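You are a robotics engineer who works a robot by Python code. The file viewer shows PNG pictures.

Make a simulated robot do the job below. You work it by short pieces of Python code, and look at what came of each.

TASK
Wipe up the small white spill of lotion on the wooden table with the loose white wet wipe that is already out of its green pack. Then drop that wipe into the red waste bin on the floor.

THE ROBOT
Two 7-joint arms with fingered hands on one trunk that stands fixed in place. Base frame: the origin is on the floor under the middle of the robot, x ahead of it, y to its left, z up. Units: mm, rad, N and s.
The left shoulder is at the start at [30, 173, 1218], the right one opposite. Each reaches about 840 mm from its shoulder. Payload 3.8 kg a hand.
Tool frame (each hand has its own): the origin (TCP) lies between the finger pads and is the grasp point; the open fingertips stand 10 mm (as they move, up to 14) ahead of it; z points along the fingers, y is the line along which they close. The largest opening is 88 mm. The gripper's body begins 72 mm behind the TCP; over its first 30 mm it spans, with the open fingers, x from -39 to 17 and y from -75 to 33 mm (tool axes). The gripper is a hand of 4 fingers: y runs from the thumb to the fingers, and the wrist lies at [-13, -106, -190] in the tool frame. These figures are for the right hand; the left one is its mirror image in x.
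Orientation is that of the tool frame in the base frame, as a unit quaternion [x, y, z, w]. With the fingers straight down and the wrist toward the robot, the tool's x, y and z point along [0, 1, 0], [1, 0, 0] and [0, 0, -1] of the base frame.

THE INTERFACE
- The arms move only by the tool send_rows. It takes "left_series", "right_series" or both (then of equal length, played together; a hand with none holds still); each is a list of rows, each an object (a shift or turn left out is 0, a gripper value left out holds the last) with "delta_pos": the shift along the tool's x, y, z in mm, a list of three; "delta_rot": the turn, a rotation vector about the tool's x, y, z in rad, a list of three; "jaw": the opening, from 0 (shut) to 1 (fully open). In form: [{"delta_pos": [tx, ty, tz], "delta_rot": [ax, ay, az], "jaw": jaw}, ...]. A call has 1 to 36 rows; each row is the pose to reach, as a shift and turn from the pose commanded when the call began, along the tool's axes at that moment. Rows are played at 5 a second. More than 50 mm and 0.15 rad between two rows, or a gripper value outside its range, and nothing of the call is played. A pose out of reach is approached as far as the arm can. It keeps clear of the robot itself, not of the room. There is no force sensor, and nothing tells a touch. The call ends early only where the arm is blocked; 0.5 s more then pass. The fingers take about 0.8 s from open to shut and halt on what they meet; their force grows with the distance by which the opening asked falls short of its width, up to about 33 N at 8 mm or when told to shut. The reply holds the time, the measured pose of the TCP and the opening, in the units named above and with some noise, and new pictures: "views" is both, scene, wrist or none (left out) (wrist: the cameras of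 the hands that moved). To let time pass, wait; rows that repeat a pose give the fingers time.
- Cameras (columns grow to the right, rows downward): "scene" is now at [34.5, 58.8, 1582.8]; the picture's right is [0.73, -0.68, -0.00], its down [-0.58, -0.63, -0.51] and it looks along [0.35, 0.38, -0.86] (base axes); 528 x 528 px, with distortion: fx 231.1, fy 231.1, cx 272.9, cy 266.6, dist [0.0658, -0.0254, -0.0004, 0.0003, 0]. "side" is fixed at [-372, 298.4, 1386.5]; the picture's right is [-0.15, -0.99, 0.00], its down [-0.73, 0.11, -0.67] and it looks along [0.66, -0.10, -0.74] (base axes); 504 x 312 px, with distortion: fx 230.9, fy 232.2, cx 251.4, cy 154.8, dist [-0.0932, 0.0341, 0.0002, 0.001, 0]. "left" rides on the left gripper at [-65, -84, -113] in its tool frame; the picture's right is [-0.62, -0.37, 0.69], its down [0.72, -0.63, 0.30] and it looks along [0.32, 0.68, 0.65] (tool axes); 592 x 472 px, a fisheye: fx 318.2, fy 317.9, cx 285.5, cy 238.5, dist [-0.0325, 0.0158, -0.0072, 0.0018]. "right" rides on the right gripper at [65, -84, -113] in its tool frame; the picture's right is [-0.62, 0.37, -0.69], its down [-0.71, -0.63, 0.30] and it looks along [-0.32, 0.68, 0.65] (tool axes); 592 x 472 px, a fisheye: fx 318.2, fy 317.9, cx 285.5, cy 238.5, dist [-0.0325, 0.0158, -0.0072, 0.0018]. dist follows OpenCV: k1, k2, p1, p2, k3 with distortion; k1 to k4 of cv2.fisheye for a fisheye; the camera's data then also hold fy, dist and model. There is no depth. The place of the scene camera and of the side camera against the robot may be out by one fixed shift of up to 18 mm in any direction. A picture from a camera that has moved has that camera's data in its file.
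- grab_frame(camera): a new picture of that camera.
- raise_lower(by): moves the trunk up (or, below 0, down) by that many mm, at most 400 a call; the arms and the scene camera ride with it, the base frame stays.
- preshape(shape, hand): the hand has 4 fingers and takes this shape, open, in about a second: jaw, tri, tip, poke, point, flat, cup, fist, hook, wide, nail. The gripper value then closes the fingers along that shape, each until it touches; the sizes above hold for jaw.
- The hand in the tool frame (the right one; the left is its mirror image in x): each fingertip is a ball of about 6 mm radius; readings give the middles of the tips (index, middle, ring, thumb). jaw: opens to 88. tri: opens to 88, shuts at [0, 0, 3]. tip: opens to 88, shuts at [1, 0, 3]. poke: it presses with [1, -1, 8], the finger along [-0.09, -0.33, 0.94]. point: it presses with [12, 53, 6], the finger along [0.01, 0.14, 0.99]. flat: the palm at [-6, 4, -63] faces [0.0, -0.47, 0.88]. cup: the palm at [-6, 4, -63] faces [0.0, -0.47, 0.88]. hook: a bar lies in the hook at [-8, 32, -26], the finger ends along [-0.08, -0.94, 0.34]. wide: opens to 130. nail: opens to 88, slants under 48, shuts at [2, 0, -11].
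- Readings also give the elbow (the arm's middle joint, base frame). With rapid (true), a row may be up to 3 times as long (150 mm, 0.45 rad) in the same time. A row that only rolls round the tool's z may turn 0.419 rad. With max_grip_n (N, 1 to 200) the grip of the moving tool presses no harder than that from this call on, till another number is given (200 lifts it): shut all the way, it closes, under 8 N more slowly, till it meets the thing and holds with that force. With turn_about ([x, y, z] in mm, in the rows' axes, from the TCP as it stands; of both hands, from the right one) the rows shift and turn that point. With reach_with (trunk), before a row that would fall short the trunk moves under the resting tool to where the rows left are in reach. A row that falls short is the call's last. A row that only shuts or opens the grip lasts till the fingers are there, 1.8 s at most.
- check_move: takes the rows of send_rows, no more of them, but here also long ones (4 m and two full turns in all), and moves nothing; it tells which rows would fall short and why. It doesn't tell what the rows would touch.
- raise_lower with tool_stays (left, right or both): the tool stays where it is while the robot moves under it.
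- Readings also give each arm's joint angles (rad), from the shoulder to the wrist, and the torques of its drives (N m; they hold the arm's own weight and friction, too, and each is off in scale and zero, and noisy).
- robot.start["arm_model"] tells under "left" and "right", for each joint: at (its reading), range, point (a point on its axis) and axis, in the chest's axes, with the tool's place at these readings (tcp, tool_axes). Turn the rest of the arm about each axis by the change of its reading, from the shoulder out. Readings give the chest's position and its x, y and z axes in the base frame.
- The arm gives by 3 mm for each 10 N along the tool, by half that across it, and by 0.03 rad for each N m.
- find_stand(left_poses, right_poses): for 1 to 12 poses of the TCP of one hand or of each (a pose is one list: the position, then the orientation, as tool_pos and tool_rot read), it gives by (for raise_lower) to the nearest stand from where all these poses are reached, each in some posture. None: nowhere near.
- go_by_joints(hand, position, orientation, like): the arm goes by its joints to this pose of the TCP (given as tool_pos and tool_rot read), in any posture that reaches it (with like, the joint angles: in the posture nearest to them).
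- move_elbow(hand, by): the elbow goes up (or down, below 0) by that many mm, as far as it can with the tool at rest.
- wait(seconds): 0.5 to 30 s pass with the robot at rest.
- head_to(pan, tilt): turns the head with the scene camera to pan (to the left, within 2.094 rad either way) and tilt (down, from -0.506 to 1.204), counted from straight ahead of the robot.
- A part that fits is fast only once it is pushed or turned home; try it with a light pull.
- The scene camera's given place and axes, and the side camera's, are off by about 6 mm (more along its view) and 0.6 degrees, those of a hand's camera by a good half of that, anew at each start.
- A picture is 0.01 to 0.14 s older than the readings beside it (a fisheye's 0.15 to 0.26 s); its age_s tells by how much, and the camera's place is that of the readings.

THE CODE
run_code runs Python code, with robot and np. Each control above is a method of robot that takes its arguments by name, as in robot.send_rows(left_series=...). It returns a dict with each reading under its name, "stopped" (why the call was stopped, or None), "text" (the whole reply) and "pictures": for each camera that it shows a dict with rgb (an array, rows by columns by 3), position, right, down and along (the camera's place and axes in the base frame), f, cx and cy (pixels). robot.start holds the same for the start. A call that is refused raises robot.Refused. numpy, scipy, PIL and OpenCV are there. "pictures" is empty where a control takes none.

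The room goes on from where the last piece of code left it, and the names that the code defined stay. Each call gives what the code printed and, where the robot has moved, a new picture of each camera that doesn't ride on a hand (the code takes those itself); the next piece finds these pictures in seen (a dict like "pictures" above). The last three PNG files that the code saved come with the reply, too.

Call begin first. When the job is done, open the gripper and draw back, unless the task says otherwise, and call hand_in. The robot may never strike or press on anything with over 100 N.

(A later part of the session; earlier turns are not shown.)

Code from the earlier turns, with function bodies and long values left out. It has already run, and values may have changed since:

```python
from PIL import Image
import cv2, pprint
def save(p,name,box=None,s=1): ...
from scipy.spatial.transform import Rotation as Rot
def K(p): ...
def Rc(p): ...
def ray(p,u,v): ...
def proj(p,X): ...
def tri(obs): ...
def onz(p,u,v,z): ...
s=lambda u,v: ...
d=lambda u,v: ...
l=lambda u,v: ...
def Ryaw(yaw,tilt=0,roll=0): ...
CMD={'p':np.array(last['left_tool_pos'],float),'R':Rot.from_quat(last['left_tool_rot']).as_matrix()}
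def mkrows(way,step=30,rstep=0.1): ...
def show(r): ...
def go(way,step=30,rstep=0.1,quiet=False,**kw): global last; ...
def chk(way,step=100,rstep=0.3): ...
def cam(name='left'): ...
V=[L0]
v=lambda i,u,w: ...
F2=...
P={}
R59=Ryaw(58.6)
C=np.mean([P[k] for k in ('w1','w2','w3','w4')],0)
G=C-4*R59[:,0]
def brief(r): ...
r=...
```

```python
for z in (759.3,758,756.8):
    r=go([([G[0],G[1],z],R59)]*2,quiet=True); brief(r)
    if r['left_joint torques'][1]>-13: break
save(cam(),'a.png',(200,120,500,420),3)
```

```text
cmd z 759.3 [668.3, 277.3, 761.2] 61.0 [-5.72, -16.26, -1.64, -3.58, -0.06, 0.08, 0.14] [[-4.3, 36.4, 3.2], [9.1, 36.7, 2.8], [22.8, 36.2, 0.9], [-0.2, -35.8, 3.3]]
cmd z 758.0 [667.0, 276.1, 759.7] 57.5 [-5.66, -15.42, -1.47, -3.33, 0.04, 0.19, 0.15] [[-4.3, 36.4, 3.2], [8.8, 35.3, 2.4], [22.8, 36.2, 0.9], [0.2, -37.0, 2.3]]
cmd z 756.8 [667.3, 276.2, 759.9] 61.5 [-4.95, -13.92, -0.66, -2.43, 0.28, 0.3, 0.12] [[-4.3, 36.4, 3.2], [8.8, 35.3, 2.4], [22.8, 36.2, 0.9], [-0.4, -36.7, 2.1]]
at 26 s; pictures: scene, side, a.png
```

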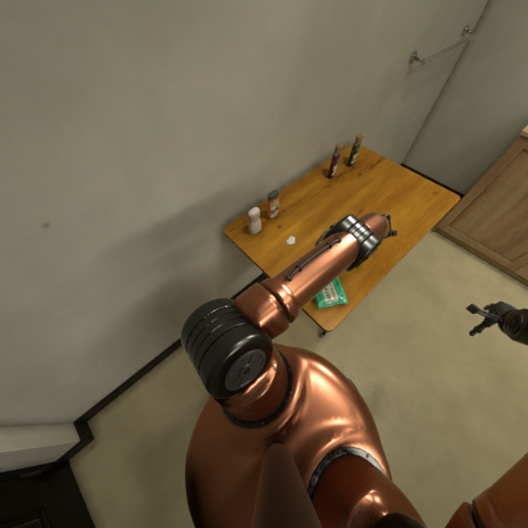

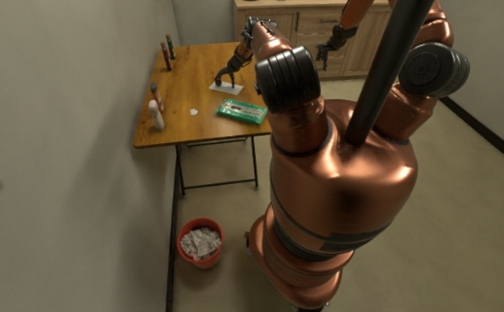

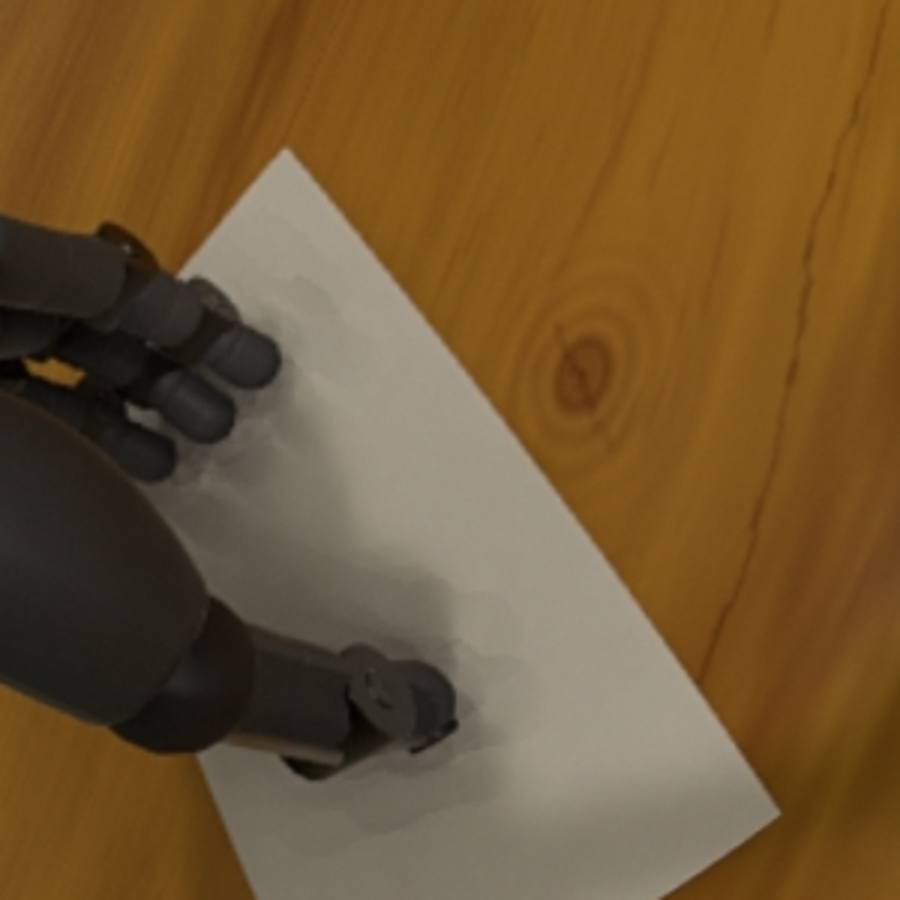

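```python
r=go([(CMD['p'],None,j) for j in (0.62,0.55,0.48,0.41,0.35,0.35)],quiet=True); brief(r)
save(cam(),'a.png',(200,120,500,472),3)
```

```text
cmd z 756.8 [667.7, 276.2, 758.2] 17.7 [-5.37, -15.38, -1.17, -2.67, 0.1, 0.03, 0.08] [[-4.3, 9.8, 2.3], [9.3, 14.5, 2.6], [23.0, 11.8, 1.6], [-1.1, -7.1, 0.4]]
at 30 s; pictures: scene, side, a.png
```

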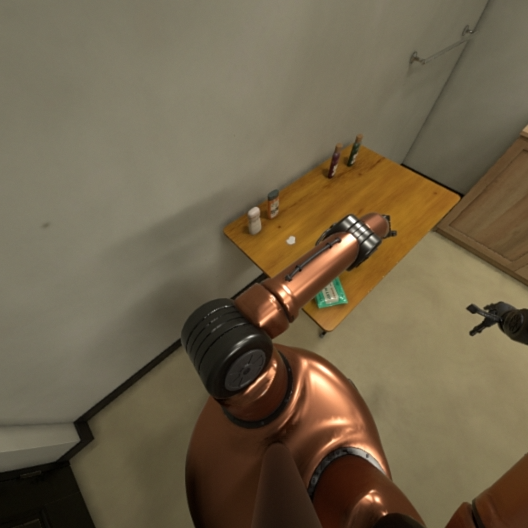

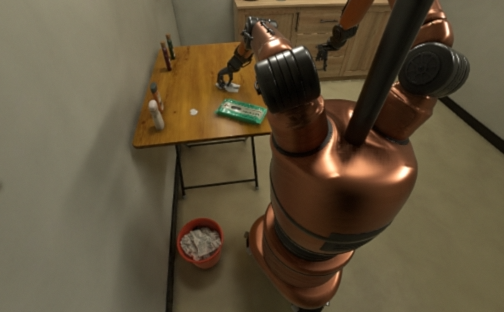

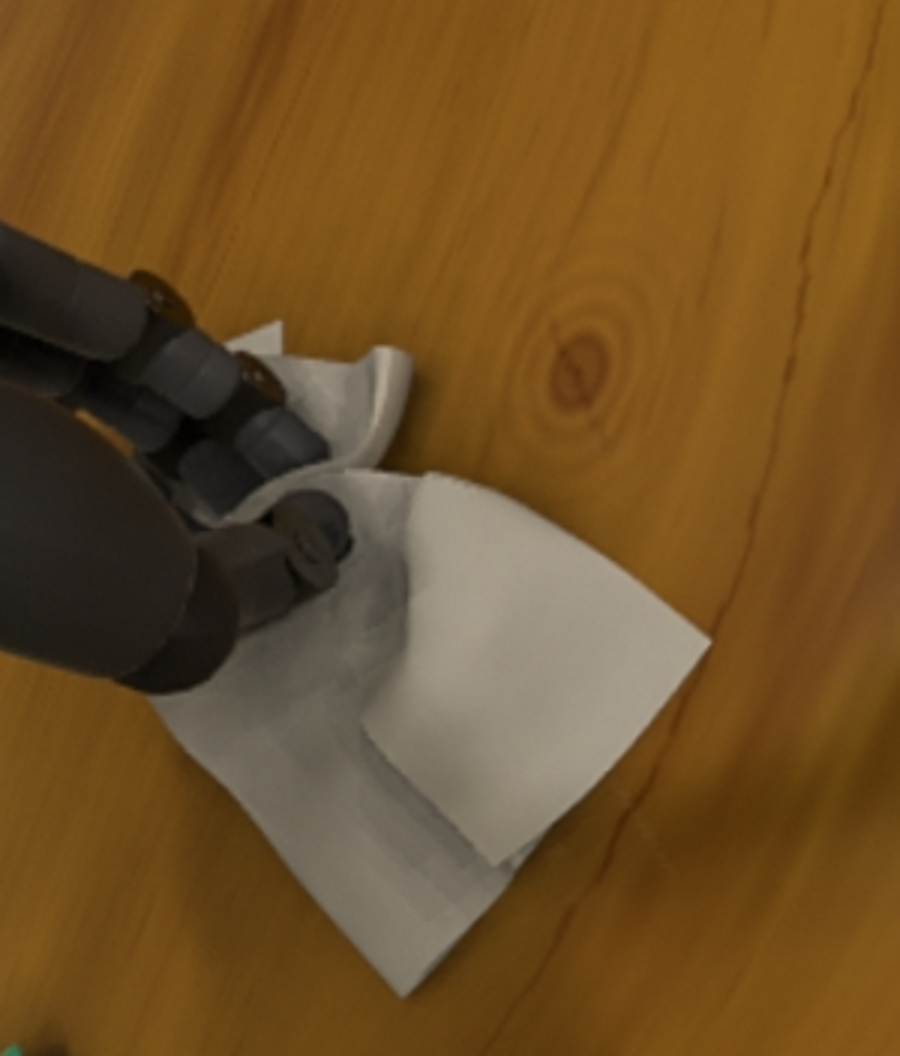

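```python
r=go([(CMD['p'],None,j) for j in (0.15,0,0)],quiet=True); brief(r)
save(cam(),'a.png',(200,120,500,472),3)
r=go([([G[0],G[1],775],R59)],step=5,quiet=True); brief(r)
save(cam(),'b.png',(200,120,500,472),3)
```

```text
cmd z 756.8 [667.1, 275.8, 759.9] 5.9 [-4.54, -14.99, -1.6, -2.5, -0.01, 0.11, 0.11] [[-5.1, 7.0, 1.7], [8.6, 5.9, 1.4], [22.2, 5.3, 0.1], [0.0, -1.5, -0.1]]
cmd z 775.0 [667.1, 277.3, 774.1] 1.3 [-6.0, -17.53, -1.88, -4.38, -0.17, -0.06, 0.06] [[-5.7, 8.2, 3.6], [12.0, 4.2, 1.2], [23.1, 2.1, -0.5], [-0.2, 0.2, 0.4]]
at 33 s; pictures: scene, side, a.png, b.png
```

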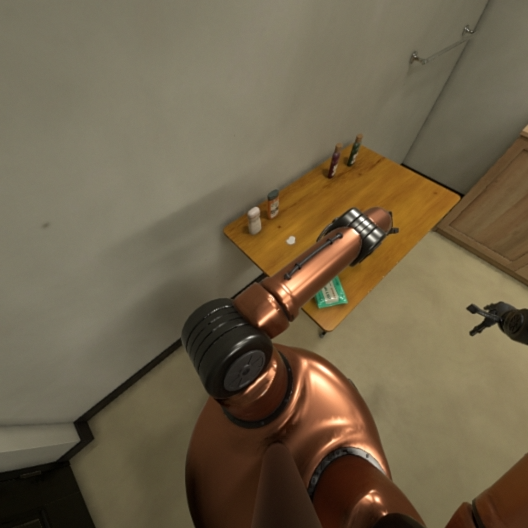

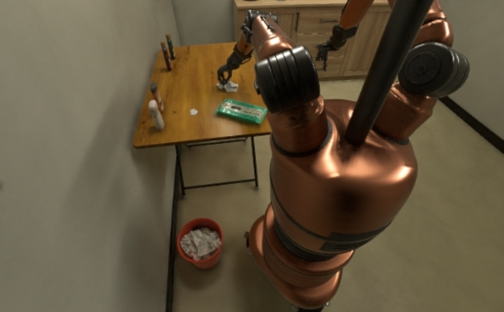

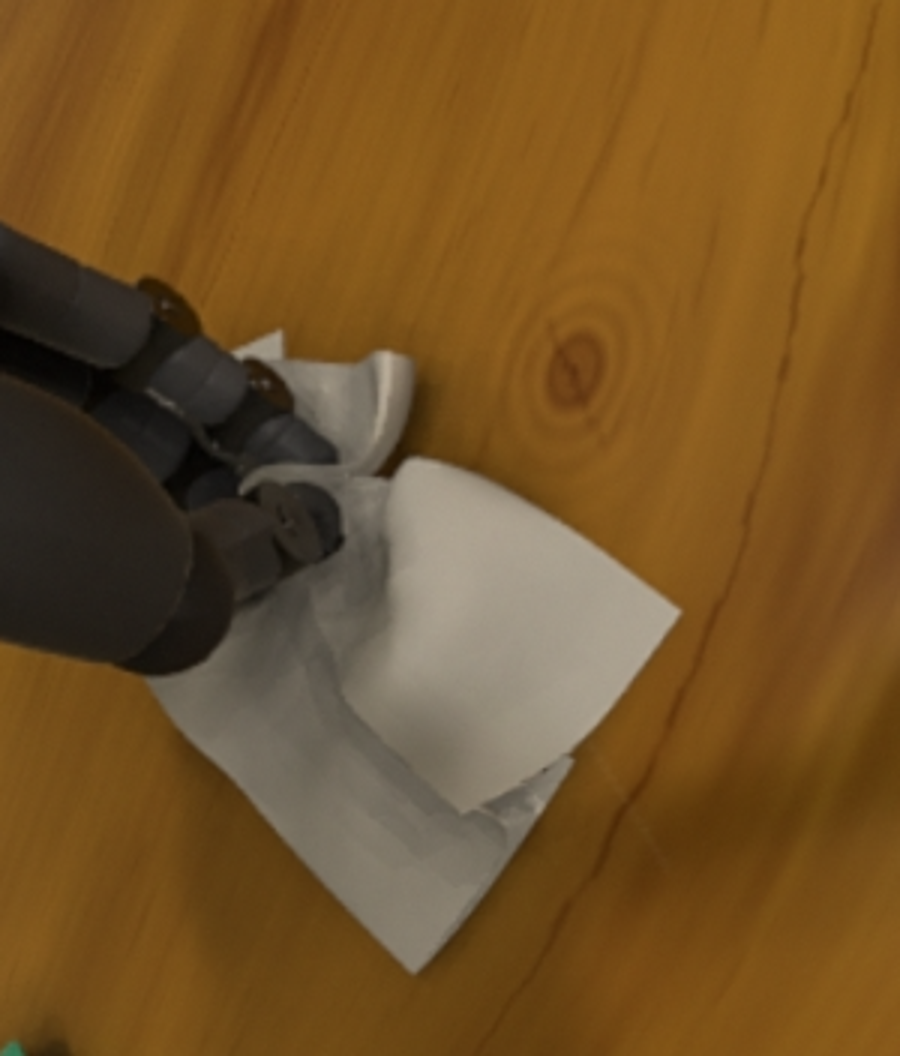

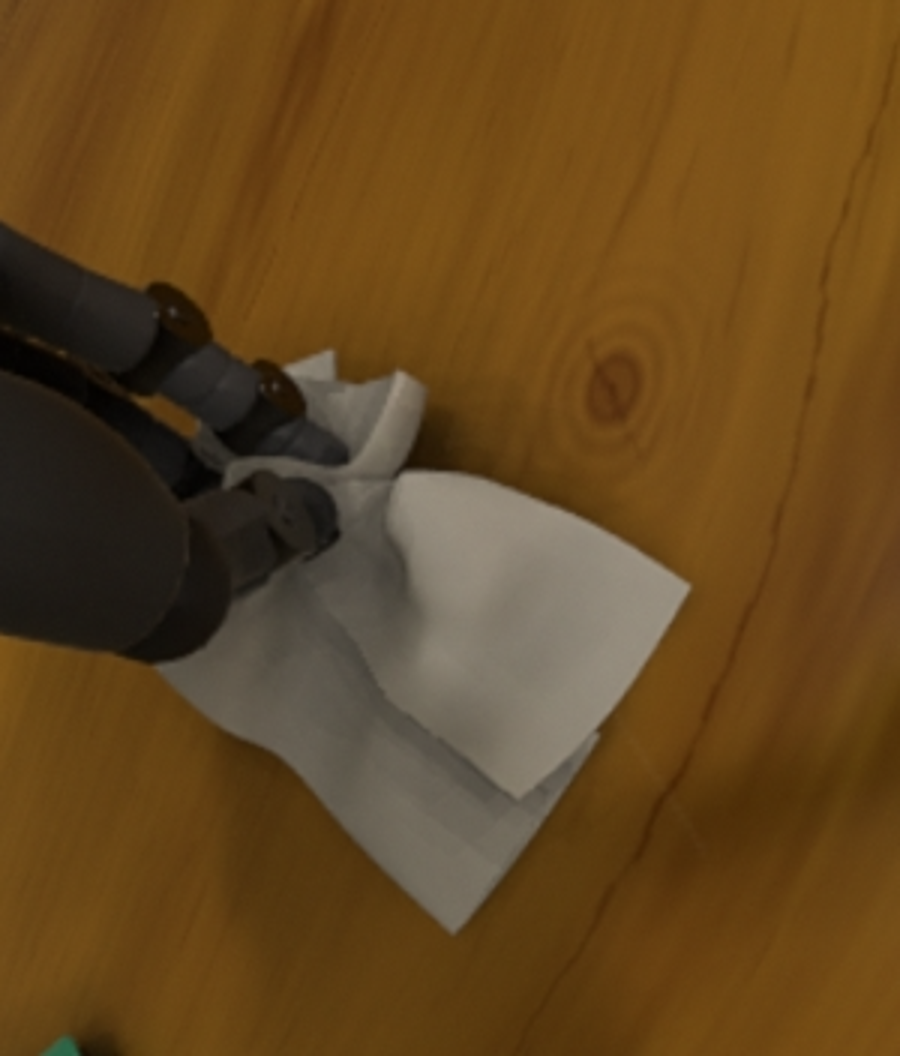

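```python
r=go([([G[0],G[1],850],R59)],step=12,quiet=True); brief(r)
robot.wait(seconds=0.5)
save(cam(),'a.png',None,2)
save(cam('side'),'b.png',(160,30,290,140),7)
save(cam('right'),'c.png',None,2)
```

```text
cmd z 850.0 [666.9, 276.8, 849.1] 1.2 [-5.91, -17.34, -1.64, -4.44, -0.23, -0.07, 0.07] [[-8.5, 8.5, 3.5], [7.0, 6.5, 1.4], [22.6, 1.8, 0.4], [-2.0, -0.4, 0.1]]
at 40 s; pictures: scene, side, a.png, b.png, c.png
```

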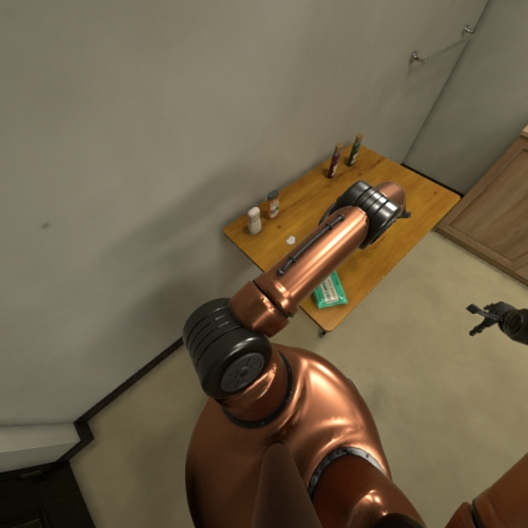

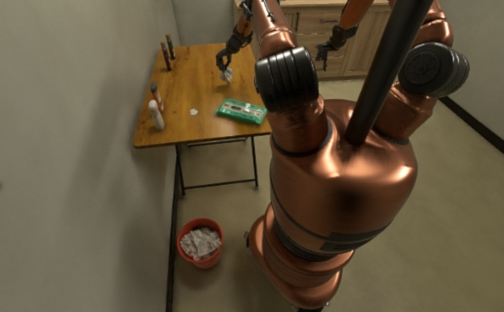

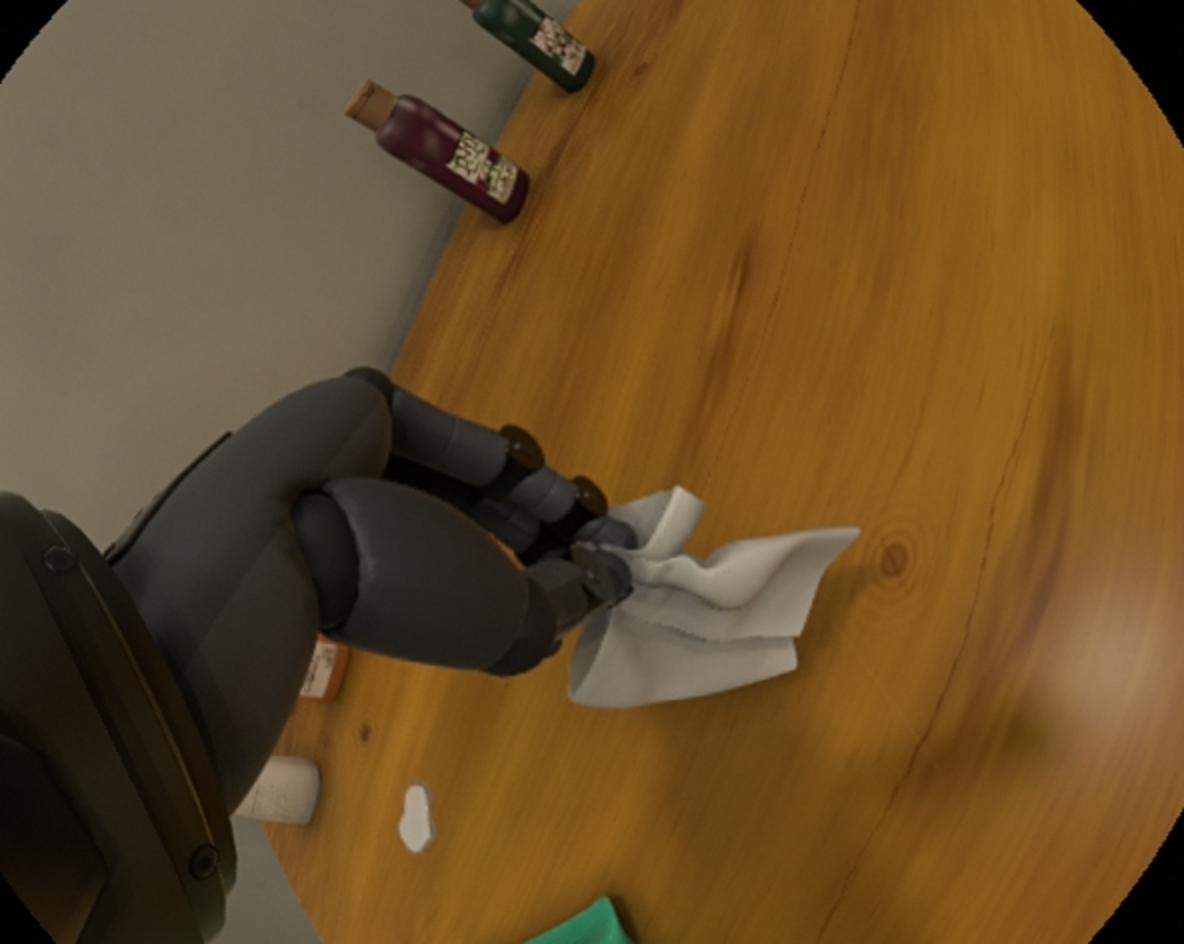

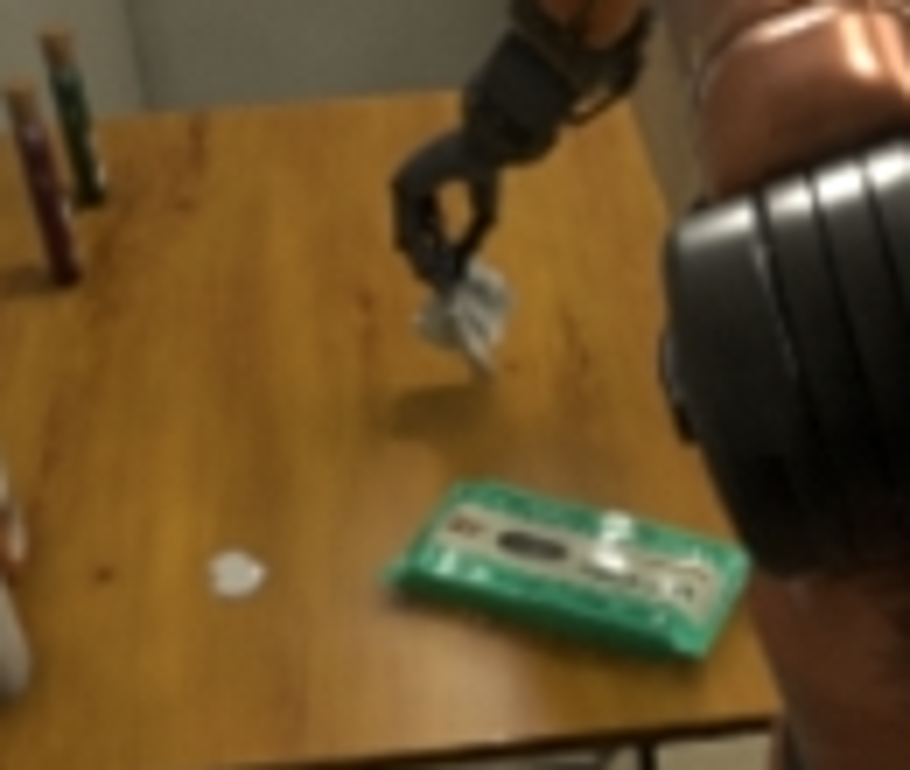

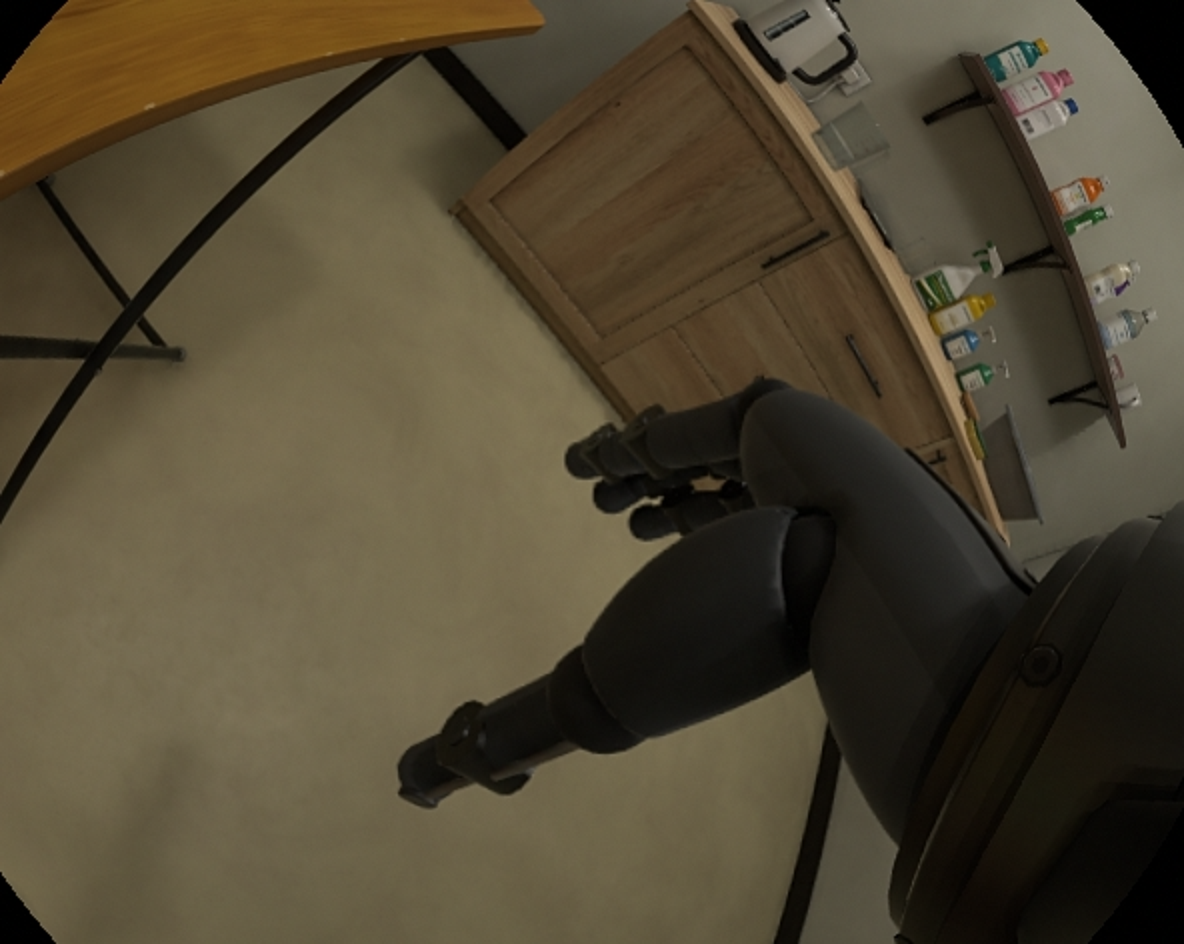

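```python
def ortho(p,x0,x1,y0,y1,z=751,res=0.5):
    xs=np.arange(x1,x0,-res); ys=np.arange(y1,y0,-res)
    X,Y=np.meshgrid(xs,ys,indexing='ij')
    uv=proj(p,np.c_[X.ravel(),Y.ravel(),np.full(X.size,z)]).reshape(X.shape+(2,)).astype(np.float32)
    im=cv2.remap(p['rgb'],uv[...,0],uv[...,1],cv2.INTER_CUBIC)
    return im,xs,ys
def ogrid(p,x0,x1,y0,y1,z=751,res=0.5,g=50):
    im,xs,ys=ortho(p,x0,x1,y0,y1,z,res); im=im.copy()
    for x in range(int(np.ceil(x0/g))*g,x1,g):
        r_=int((x1-x)/res); cv2.line(im,(0,r_),(12,r_),(0,255,255),1); cv2.putText(im,str(x),(14,r_+4),0,0.4,(0,255,255))
    for y in range(int(np.ceil(y0/g))*g,y1,g):
        c_=int((y1-y)/res); cv2.line(im,(c_,0),(c_,12),(0,255,255),1); cv2.putText(im,str(y),(c_-12,24),0,0.4,(0,255,255))
    return im
Image.fromarray(np.hstack([ogrid(V[i],330,650,300,660,res=0.6) for i in (0,1)])).save('a.png')
for i in (0,1,2):
    im,xs,ys=ortho(V[i],440,530,395,480,750,0.5)
    m=im[...,2]>110
    a,b=np.nonzero(m); print(i,xs[a].min(),xs[a].max(),ys[b].min(),ys[b].max(),xs[a].mean(),ys[b].mean())
print('lotion base',onz(*v(1,585,790),751),onz(*v(0,622,565),751),'white base',onz(*v(0,715,680),751))
print('lotion top',tri([v(1,400,790),s(252,310),d(175,265)]))
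print('white top',tri([v(0,555,625),s(182,372),d(172,332)]))
```

```text
0 466.0 508.0 420.0 453.5 485.93823099415204 437.5420321637427
1 464.5 505.5 421.0 454.0 484.21443433029907 438.2431729518856
2 465.0 507.0 421.5 454.5 485.02535521803037 438.67417932386087
lotion base [509.951 574.847 751.   ] [501.101 582.075 751.   ] white base [393.123 567.672 751.   ]
lotion top (array([510.302, 575.026, 887.826]), [2.3, 3.1, 1.3])
white top (array([408.371, 566.035, 875.709]), [3.3, 2.2, 1.5])
at 40 s; pictures: a.png
```

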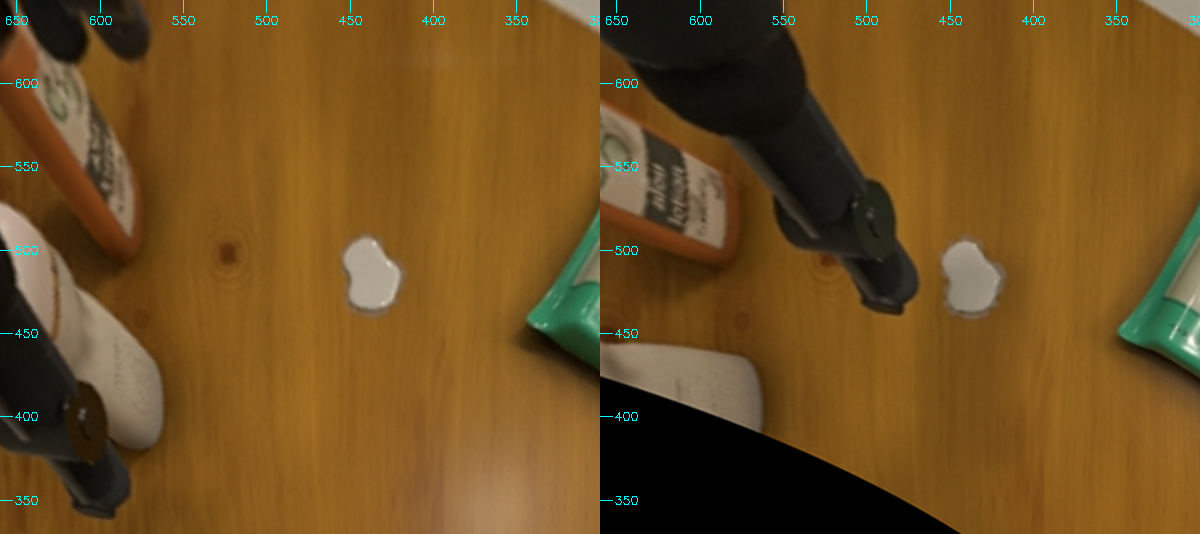

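```python
R20=Ryaw(20)
chk([([560,400,860],Ryaw(40)),([440,428,850],R20),([450,430,758],R20),([540,440,758],R20)])
r=go([([560,390,860],Ryaw(40)),([430,428,850],R20)],step=20,rstep=0.06); brief(r)
robot.wait(seconds=0.5)
B0=cam(); save(B0,'a.png',None,2)
save(cam('side'),'b.png',(130,40,260,150),7)
```

```text
every row is in reach
left fingertips at the last pose, as now bent (base frame): [[551.0, 436.0, 754.0], [544.0, 449.0, 756.0], [534.0, 462.0, 758.0], [541.0, 438.0, 758.0]]
t 47.1 stopped None pos [429.8, 428.2, 849.5] cmd [430. 428. 850.] rot err [ 0.002 -0.001 -0.001] w 1.2
 q [-0.176, 1.204, -1.229, 2.026, 2.321, 0.894, -2.049] tau [-4.11, -12.04, -5.06, -1.51, 0.43, 0.23, 0.08] elbow [336.6, 190.6, 1248.4] chest [0.7, 0.6, 1144.0]
cmd z 850.0 [429.8, 428.2, 849.5] 1.2 [-4.11, -12.04, -5.06, -1.51, 0.43, 0.23, 0.08] [[-7.2, 8.1, 4.0], [5.8, 5.6, 1.8], [22.6, 1.8, 0.4], [-2.0, -0.4, 0.1]]
at 48 s; pictures: scene, side, a.png, b.png
```

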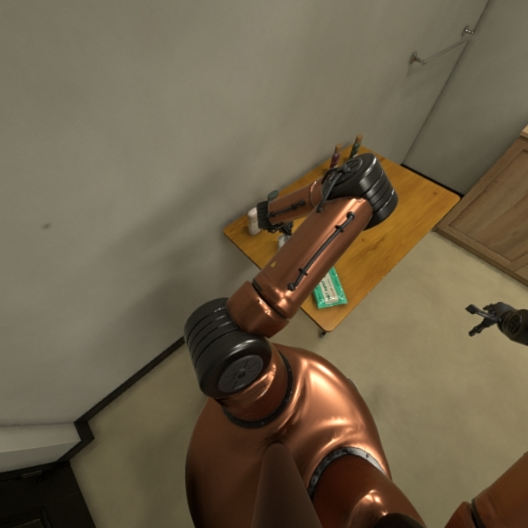

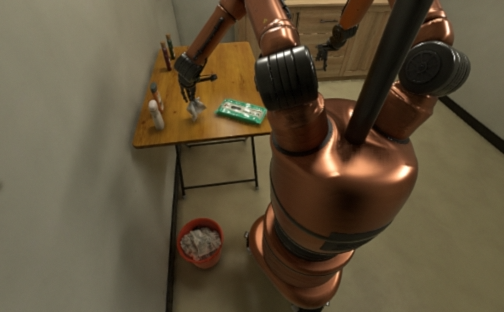

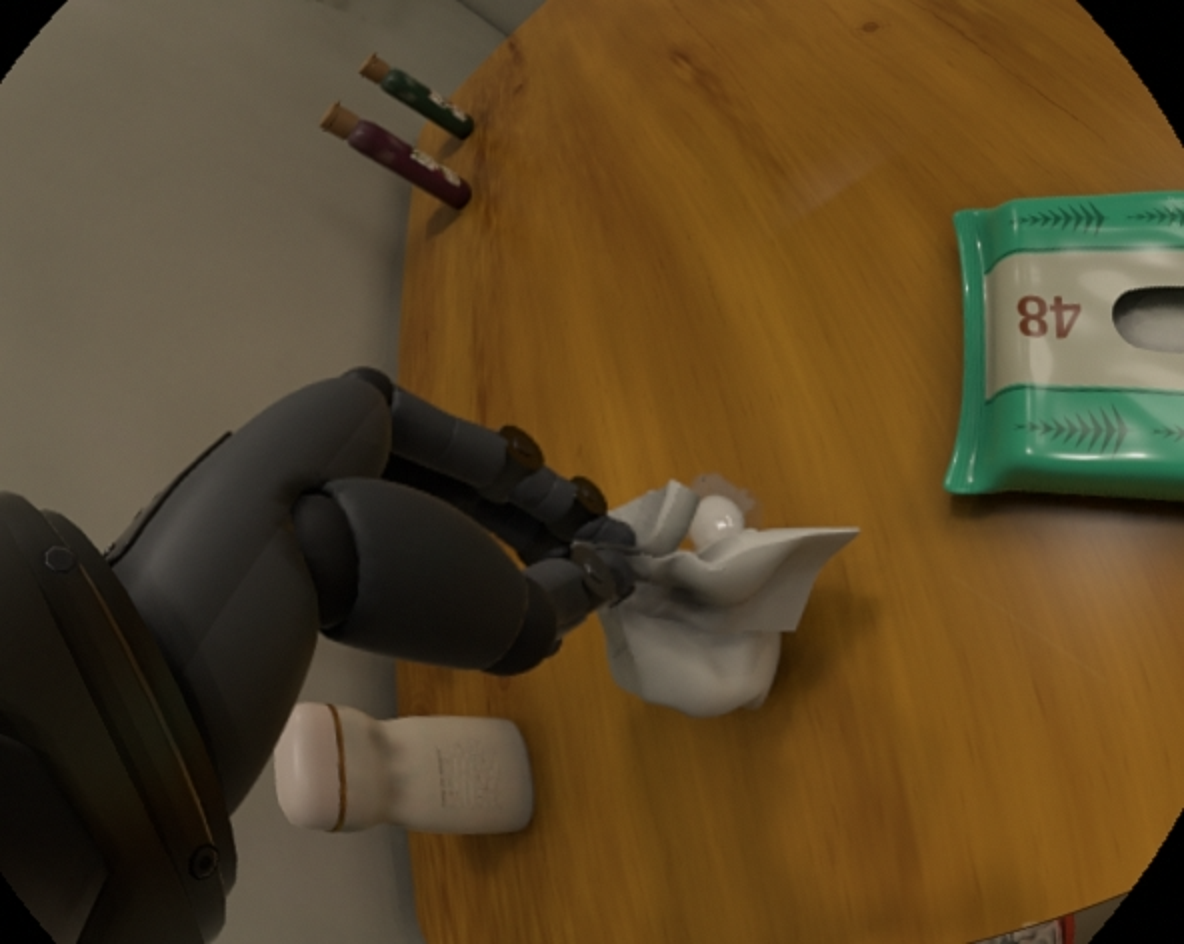

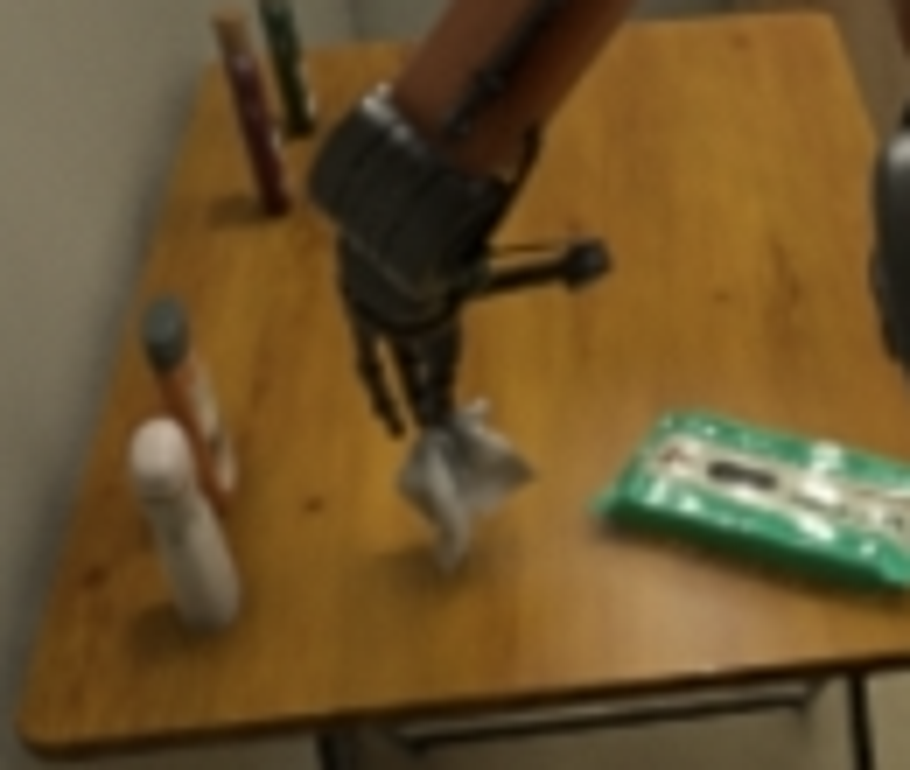

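```python
r=go([([425,428,880],R20),([390,420,890],R20)],step=15,quiet=True); brief(r)
robot.wait(seconds=0.5)
B1=cam(); save(B1,'a.png',None,2)
Image.fromarray(np.hstack([ogrid(p,400,600,340,540,res=0.35) for p in (V[1],B1)])).save('b.png')
save(cam('side'),'c.png',(130,40,260,150),7)
```

```text
cmd z 890.0 [391.5, 421.1, 890.4] 1.2 [-3.46, -11.07, -4.98, -1.6, 0.28, 0.18, 0.12] [[-7.2, 8.1, 4.0], [5.8, 5.6, 1.8], [22.6, 1.8, 0.4], [-2.0, -0.4, 0.1]]
at 56 s; pictures: scene, side, a.png, b.png, c.png
```

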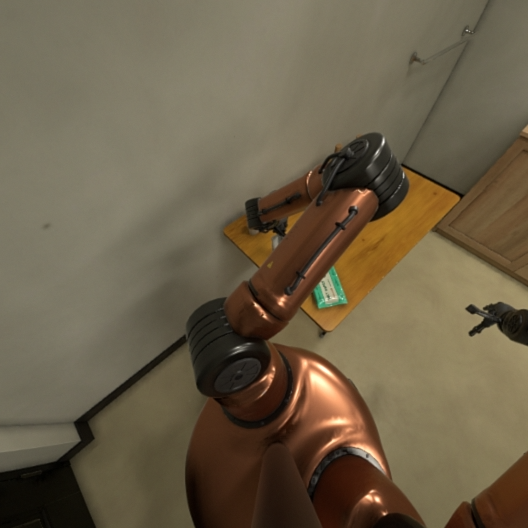

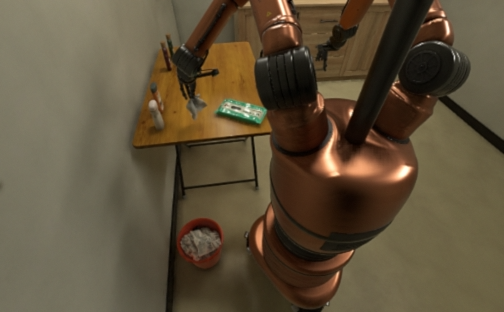

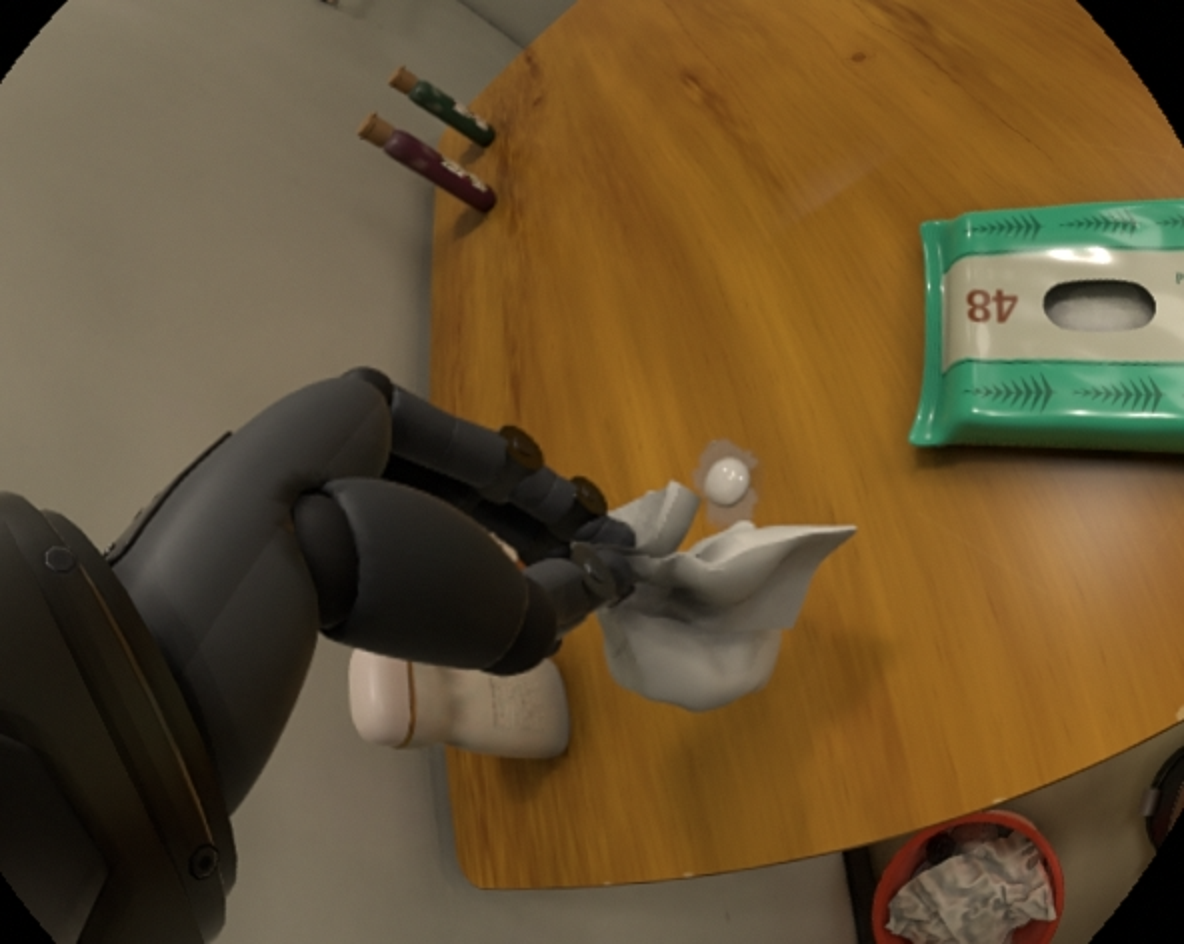

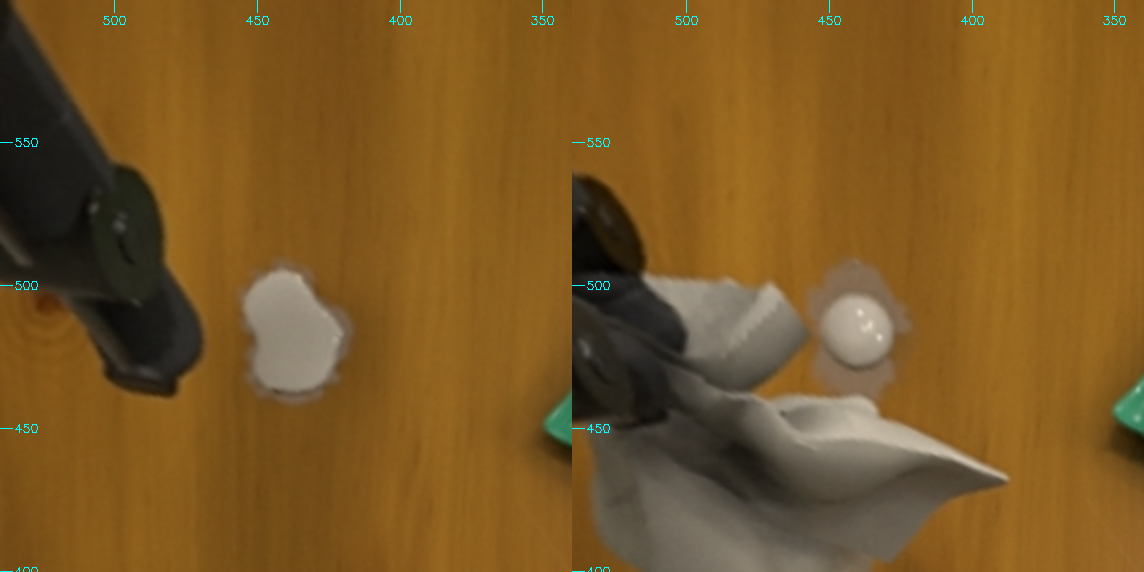

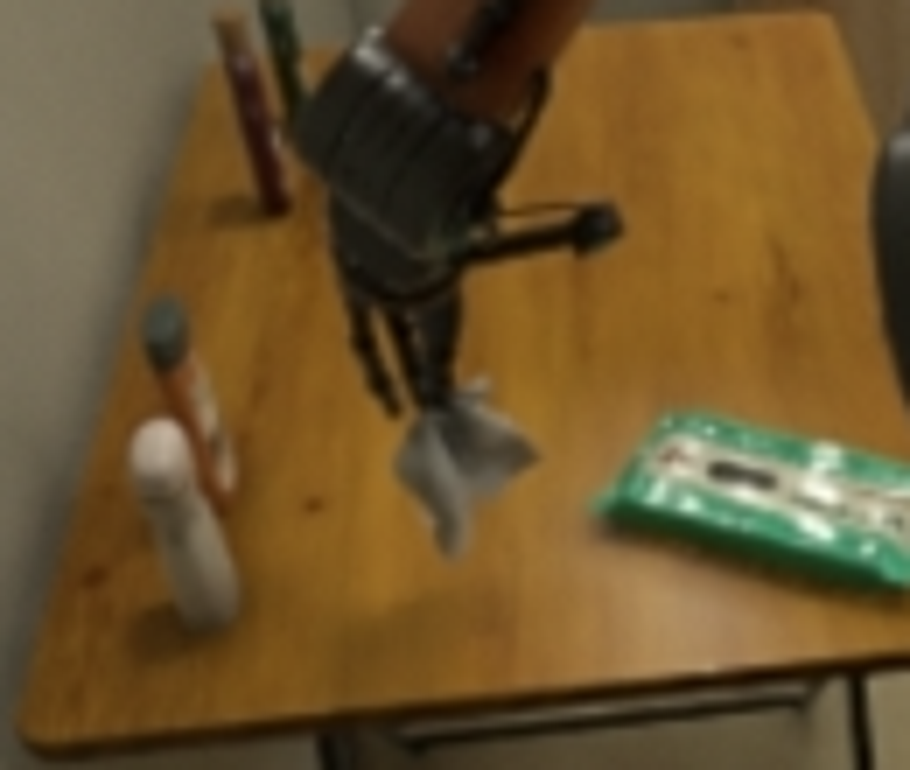

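```python
r=go([([395,432,850],R20),([440,436,775],R20)],step=12,quiet=True); brief(r)
for z in (768,764,762,760):
    r=go([([444,436,z],R20)]*2,quiet=True); brief(r)
save(cam(),'a.png',None,2)
save(cam('side'),'c.png',(130,40,260,150),7)
```

```text
cmd z 775.0 [441.0, 437.4, 773.6] 1.2 [-4.69, -13.36, -5.3, -0.55, 0.39, 0.33, 0.04] [[-7.2, 8.1, 4.0], [5.8, 5.6, 1.8], [22.6, 1.8, 0.4], [-2.0, -0.4, 0.1]]
cmd z 768.0 [444.1, 436.1, 767.0] 1.2 [-4.69, -14.09, -5.31, -0.6, 0.39, 0.33, 0.08] [[-7.2, 8.1, 4.0], [5.8, 5.6, 1.8], [22.6, 1.8, 0.4], [-2.0, -0.4, 0.1]]
cmd z 764.0 [444.5, 436.4, 763.8] 1.2 [-4.38, -13.34, -5.19, -0.89, 0.41, 0.25, 0.06] [[-7.2, 8.1, 4.0], [5.8, 5.6, 1.8], [22.6, 1.8, 0.4], [-2.0, -0.4, 0.1]]
cmd z 762.0 [444.8, 436.4, 759.8] 1.2 [-4.52, -13.72, -5.14, -0.63, 0.3, 0.27, 0.05] [[-7.2, 8.1, 4.0], [5.8, 5.6, 1.8], [22.6, 1.8, 0.4], [-2.0, -0.4, 0.1]]
cmd z 760.0 [444.9, 436.4, 759.5] 1.2 [-3.9, -12.18, -4.24, -0.63, 0.18, 0.13, 0.02] [[-7.2, 8.1, 4.0], [5.8, 5.6, 1.8], [22.6, 1.8, 0.4], [-2.0, -0.4, 0.1]]
at 63 s; pictures: scene, side, a.png, c.png
```

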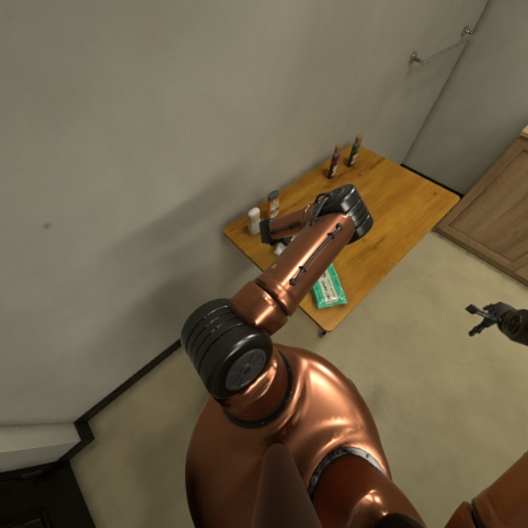

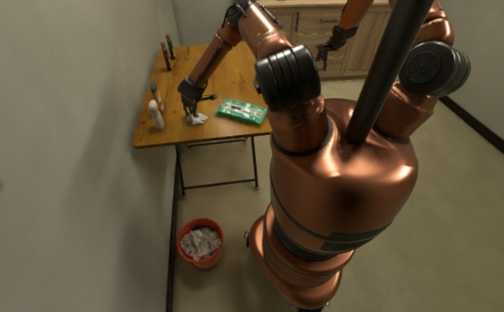

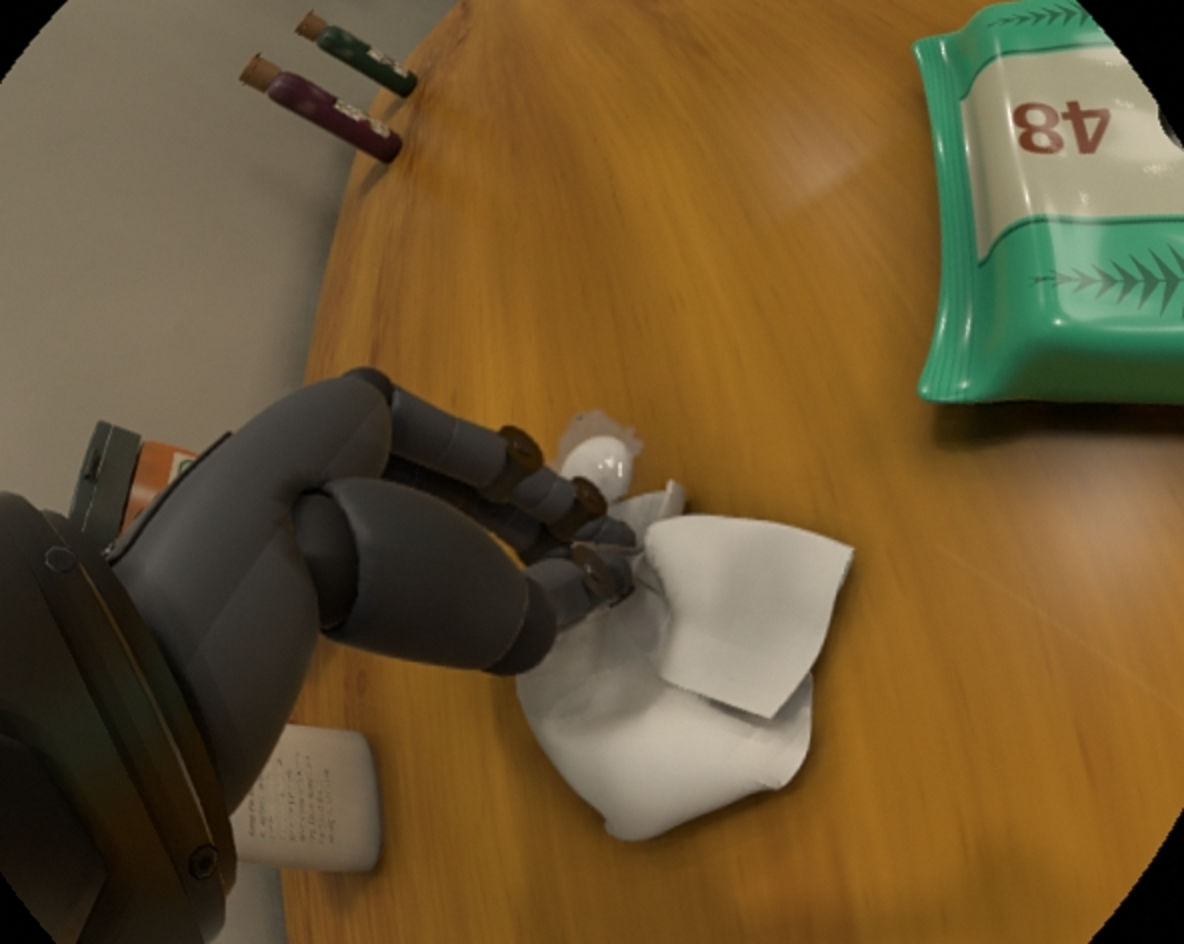

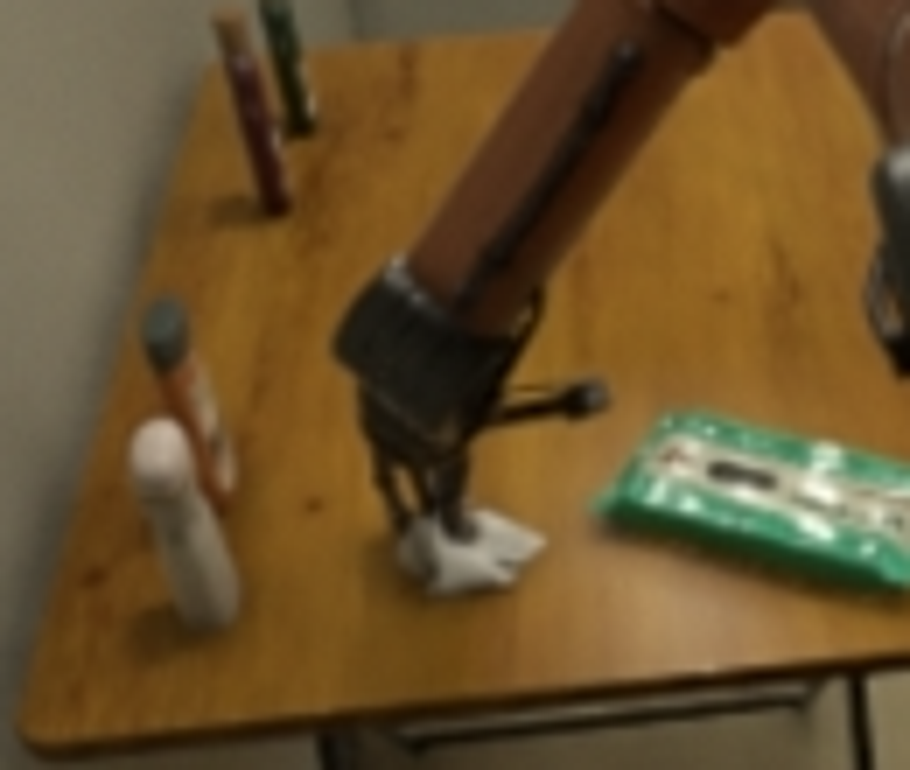

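```python
r=go([([450,436,772],R20),([481,438,772],R20),([483,438,759.5],R20)]+[([483,438,759.5],R20)]*3,step=8,quiet=True); brief(r)
save(cam(),'a.png',None,2)
r=go([([515,438,759.5],R20)],step=4,quiet=True); brief(r)
save(cam(),'b.png',None,2)
```

```text
cmd z 759.5 [483.8, 438.0, 760.5] 1.2 [-4.53, -12.47, -3.84, -1.26, 0.15, 0.18, 0.04] [[-7.2, 8.1, 4.0], [5.8, 5.6, 1.8], [22.6, 1.8, 0.4], [-2.0, -0.4, 0.1]]
cmd z 759.5 [515.1, 438.0, 759.9] 1.2 [-4.34, -13.35, -3.84, -1.5, 0.08, 0.04, 0.08] [[-7.2, 8.1, 4.0], [5.8, 5.6, 1.8], [22.6, 1.8, 0.4], [-2.0, -0.4, 0.1]]
at 68 s; pictures: scene, side, a.png, b.png
```

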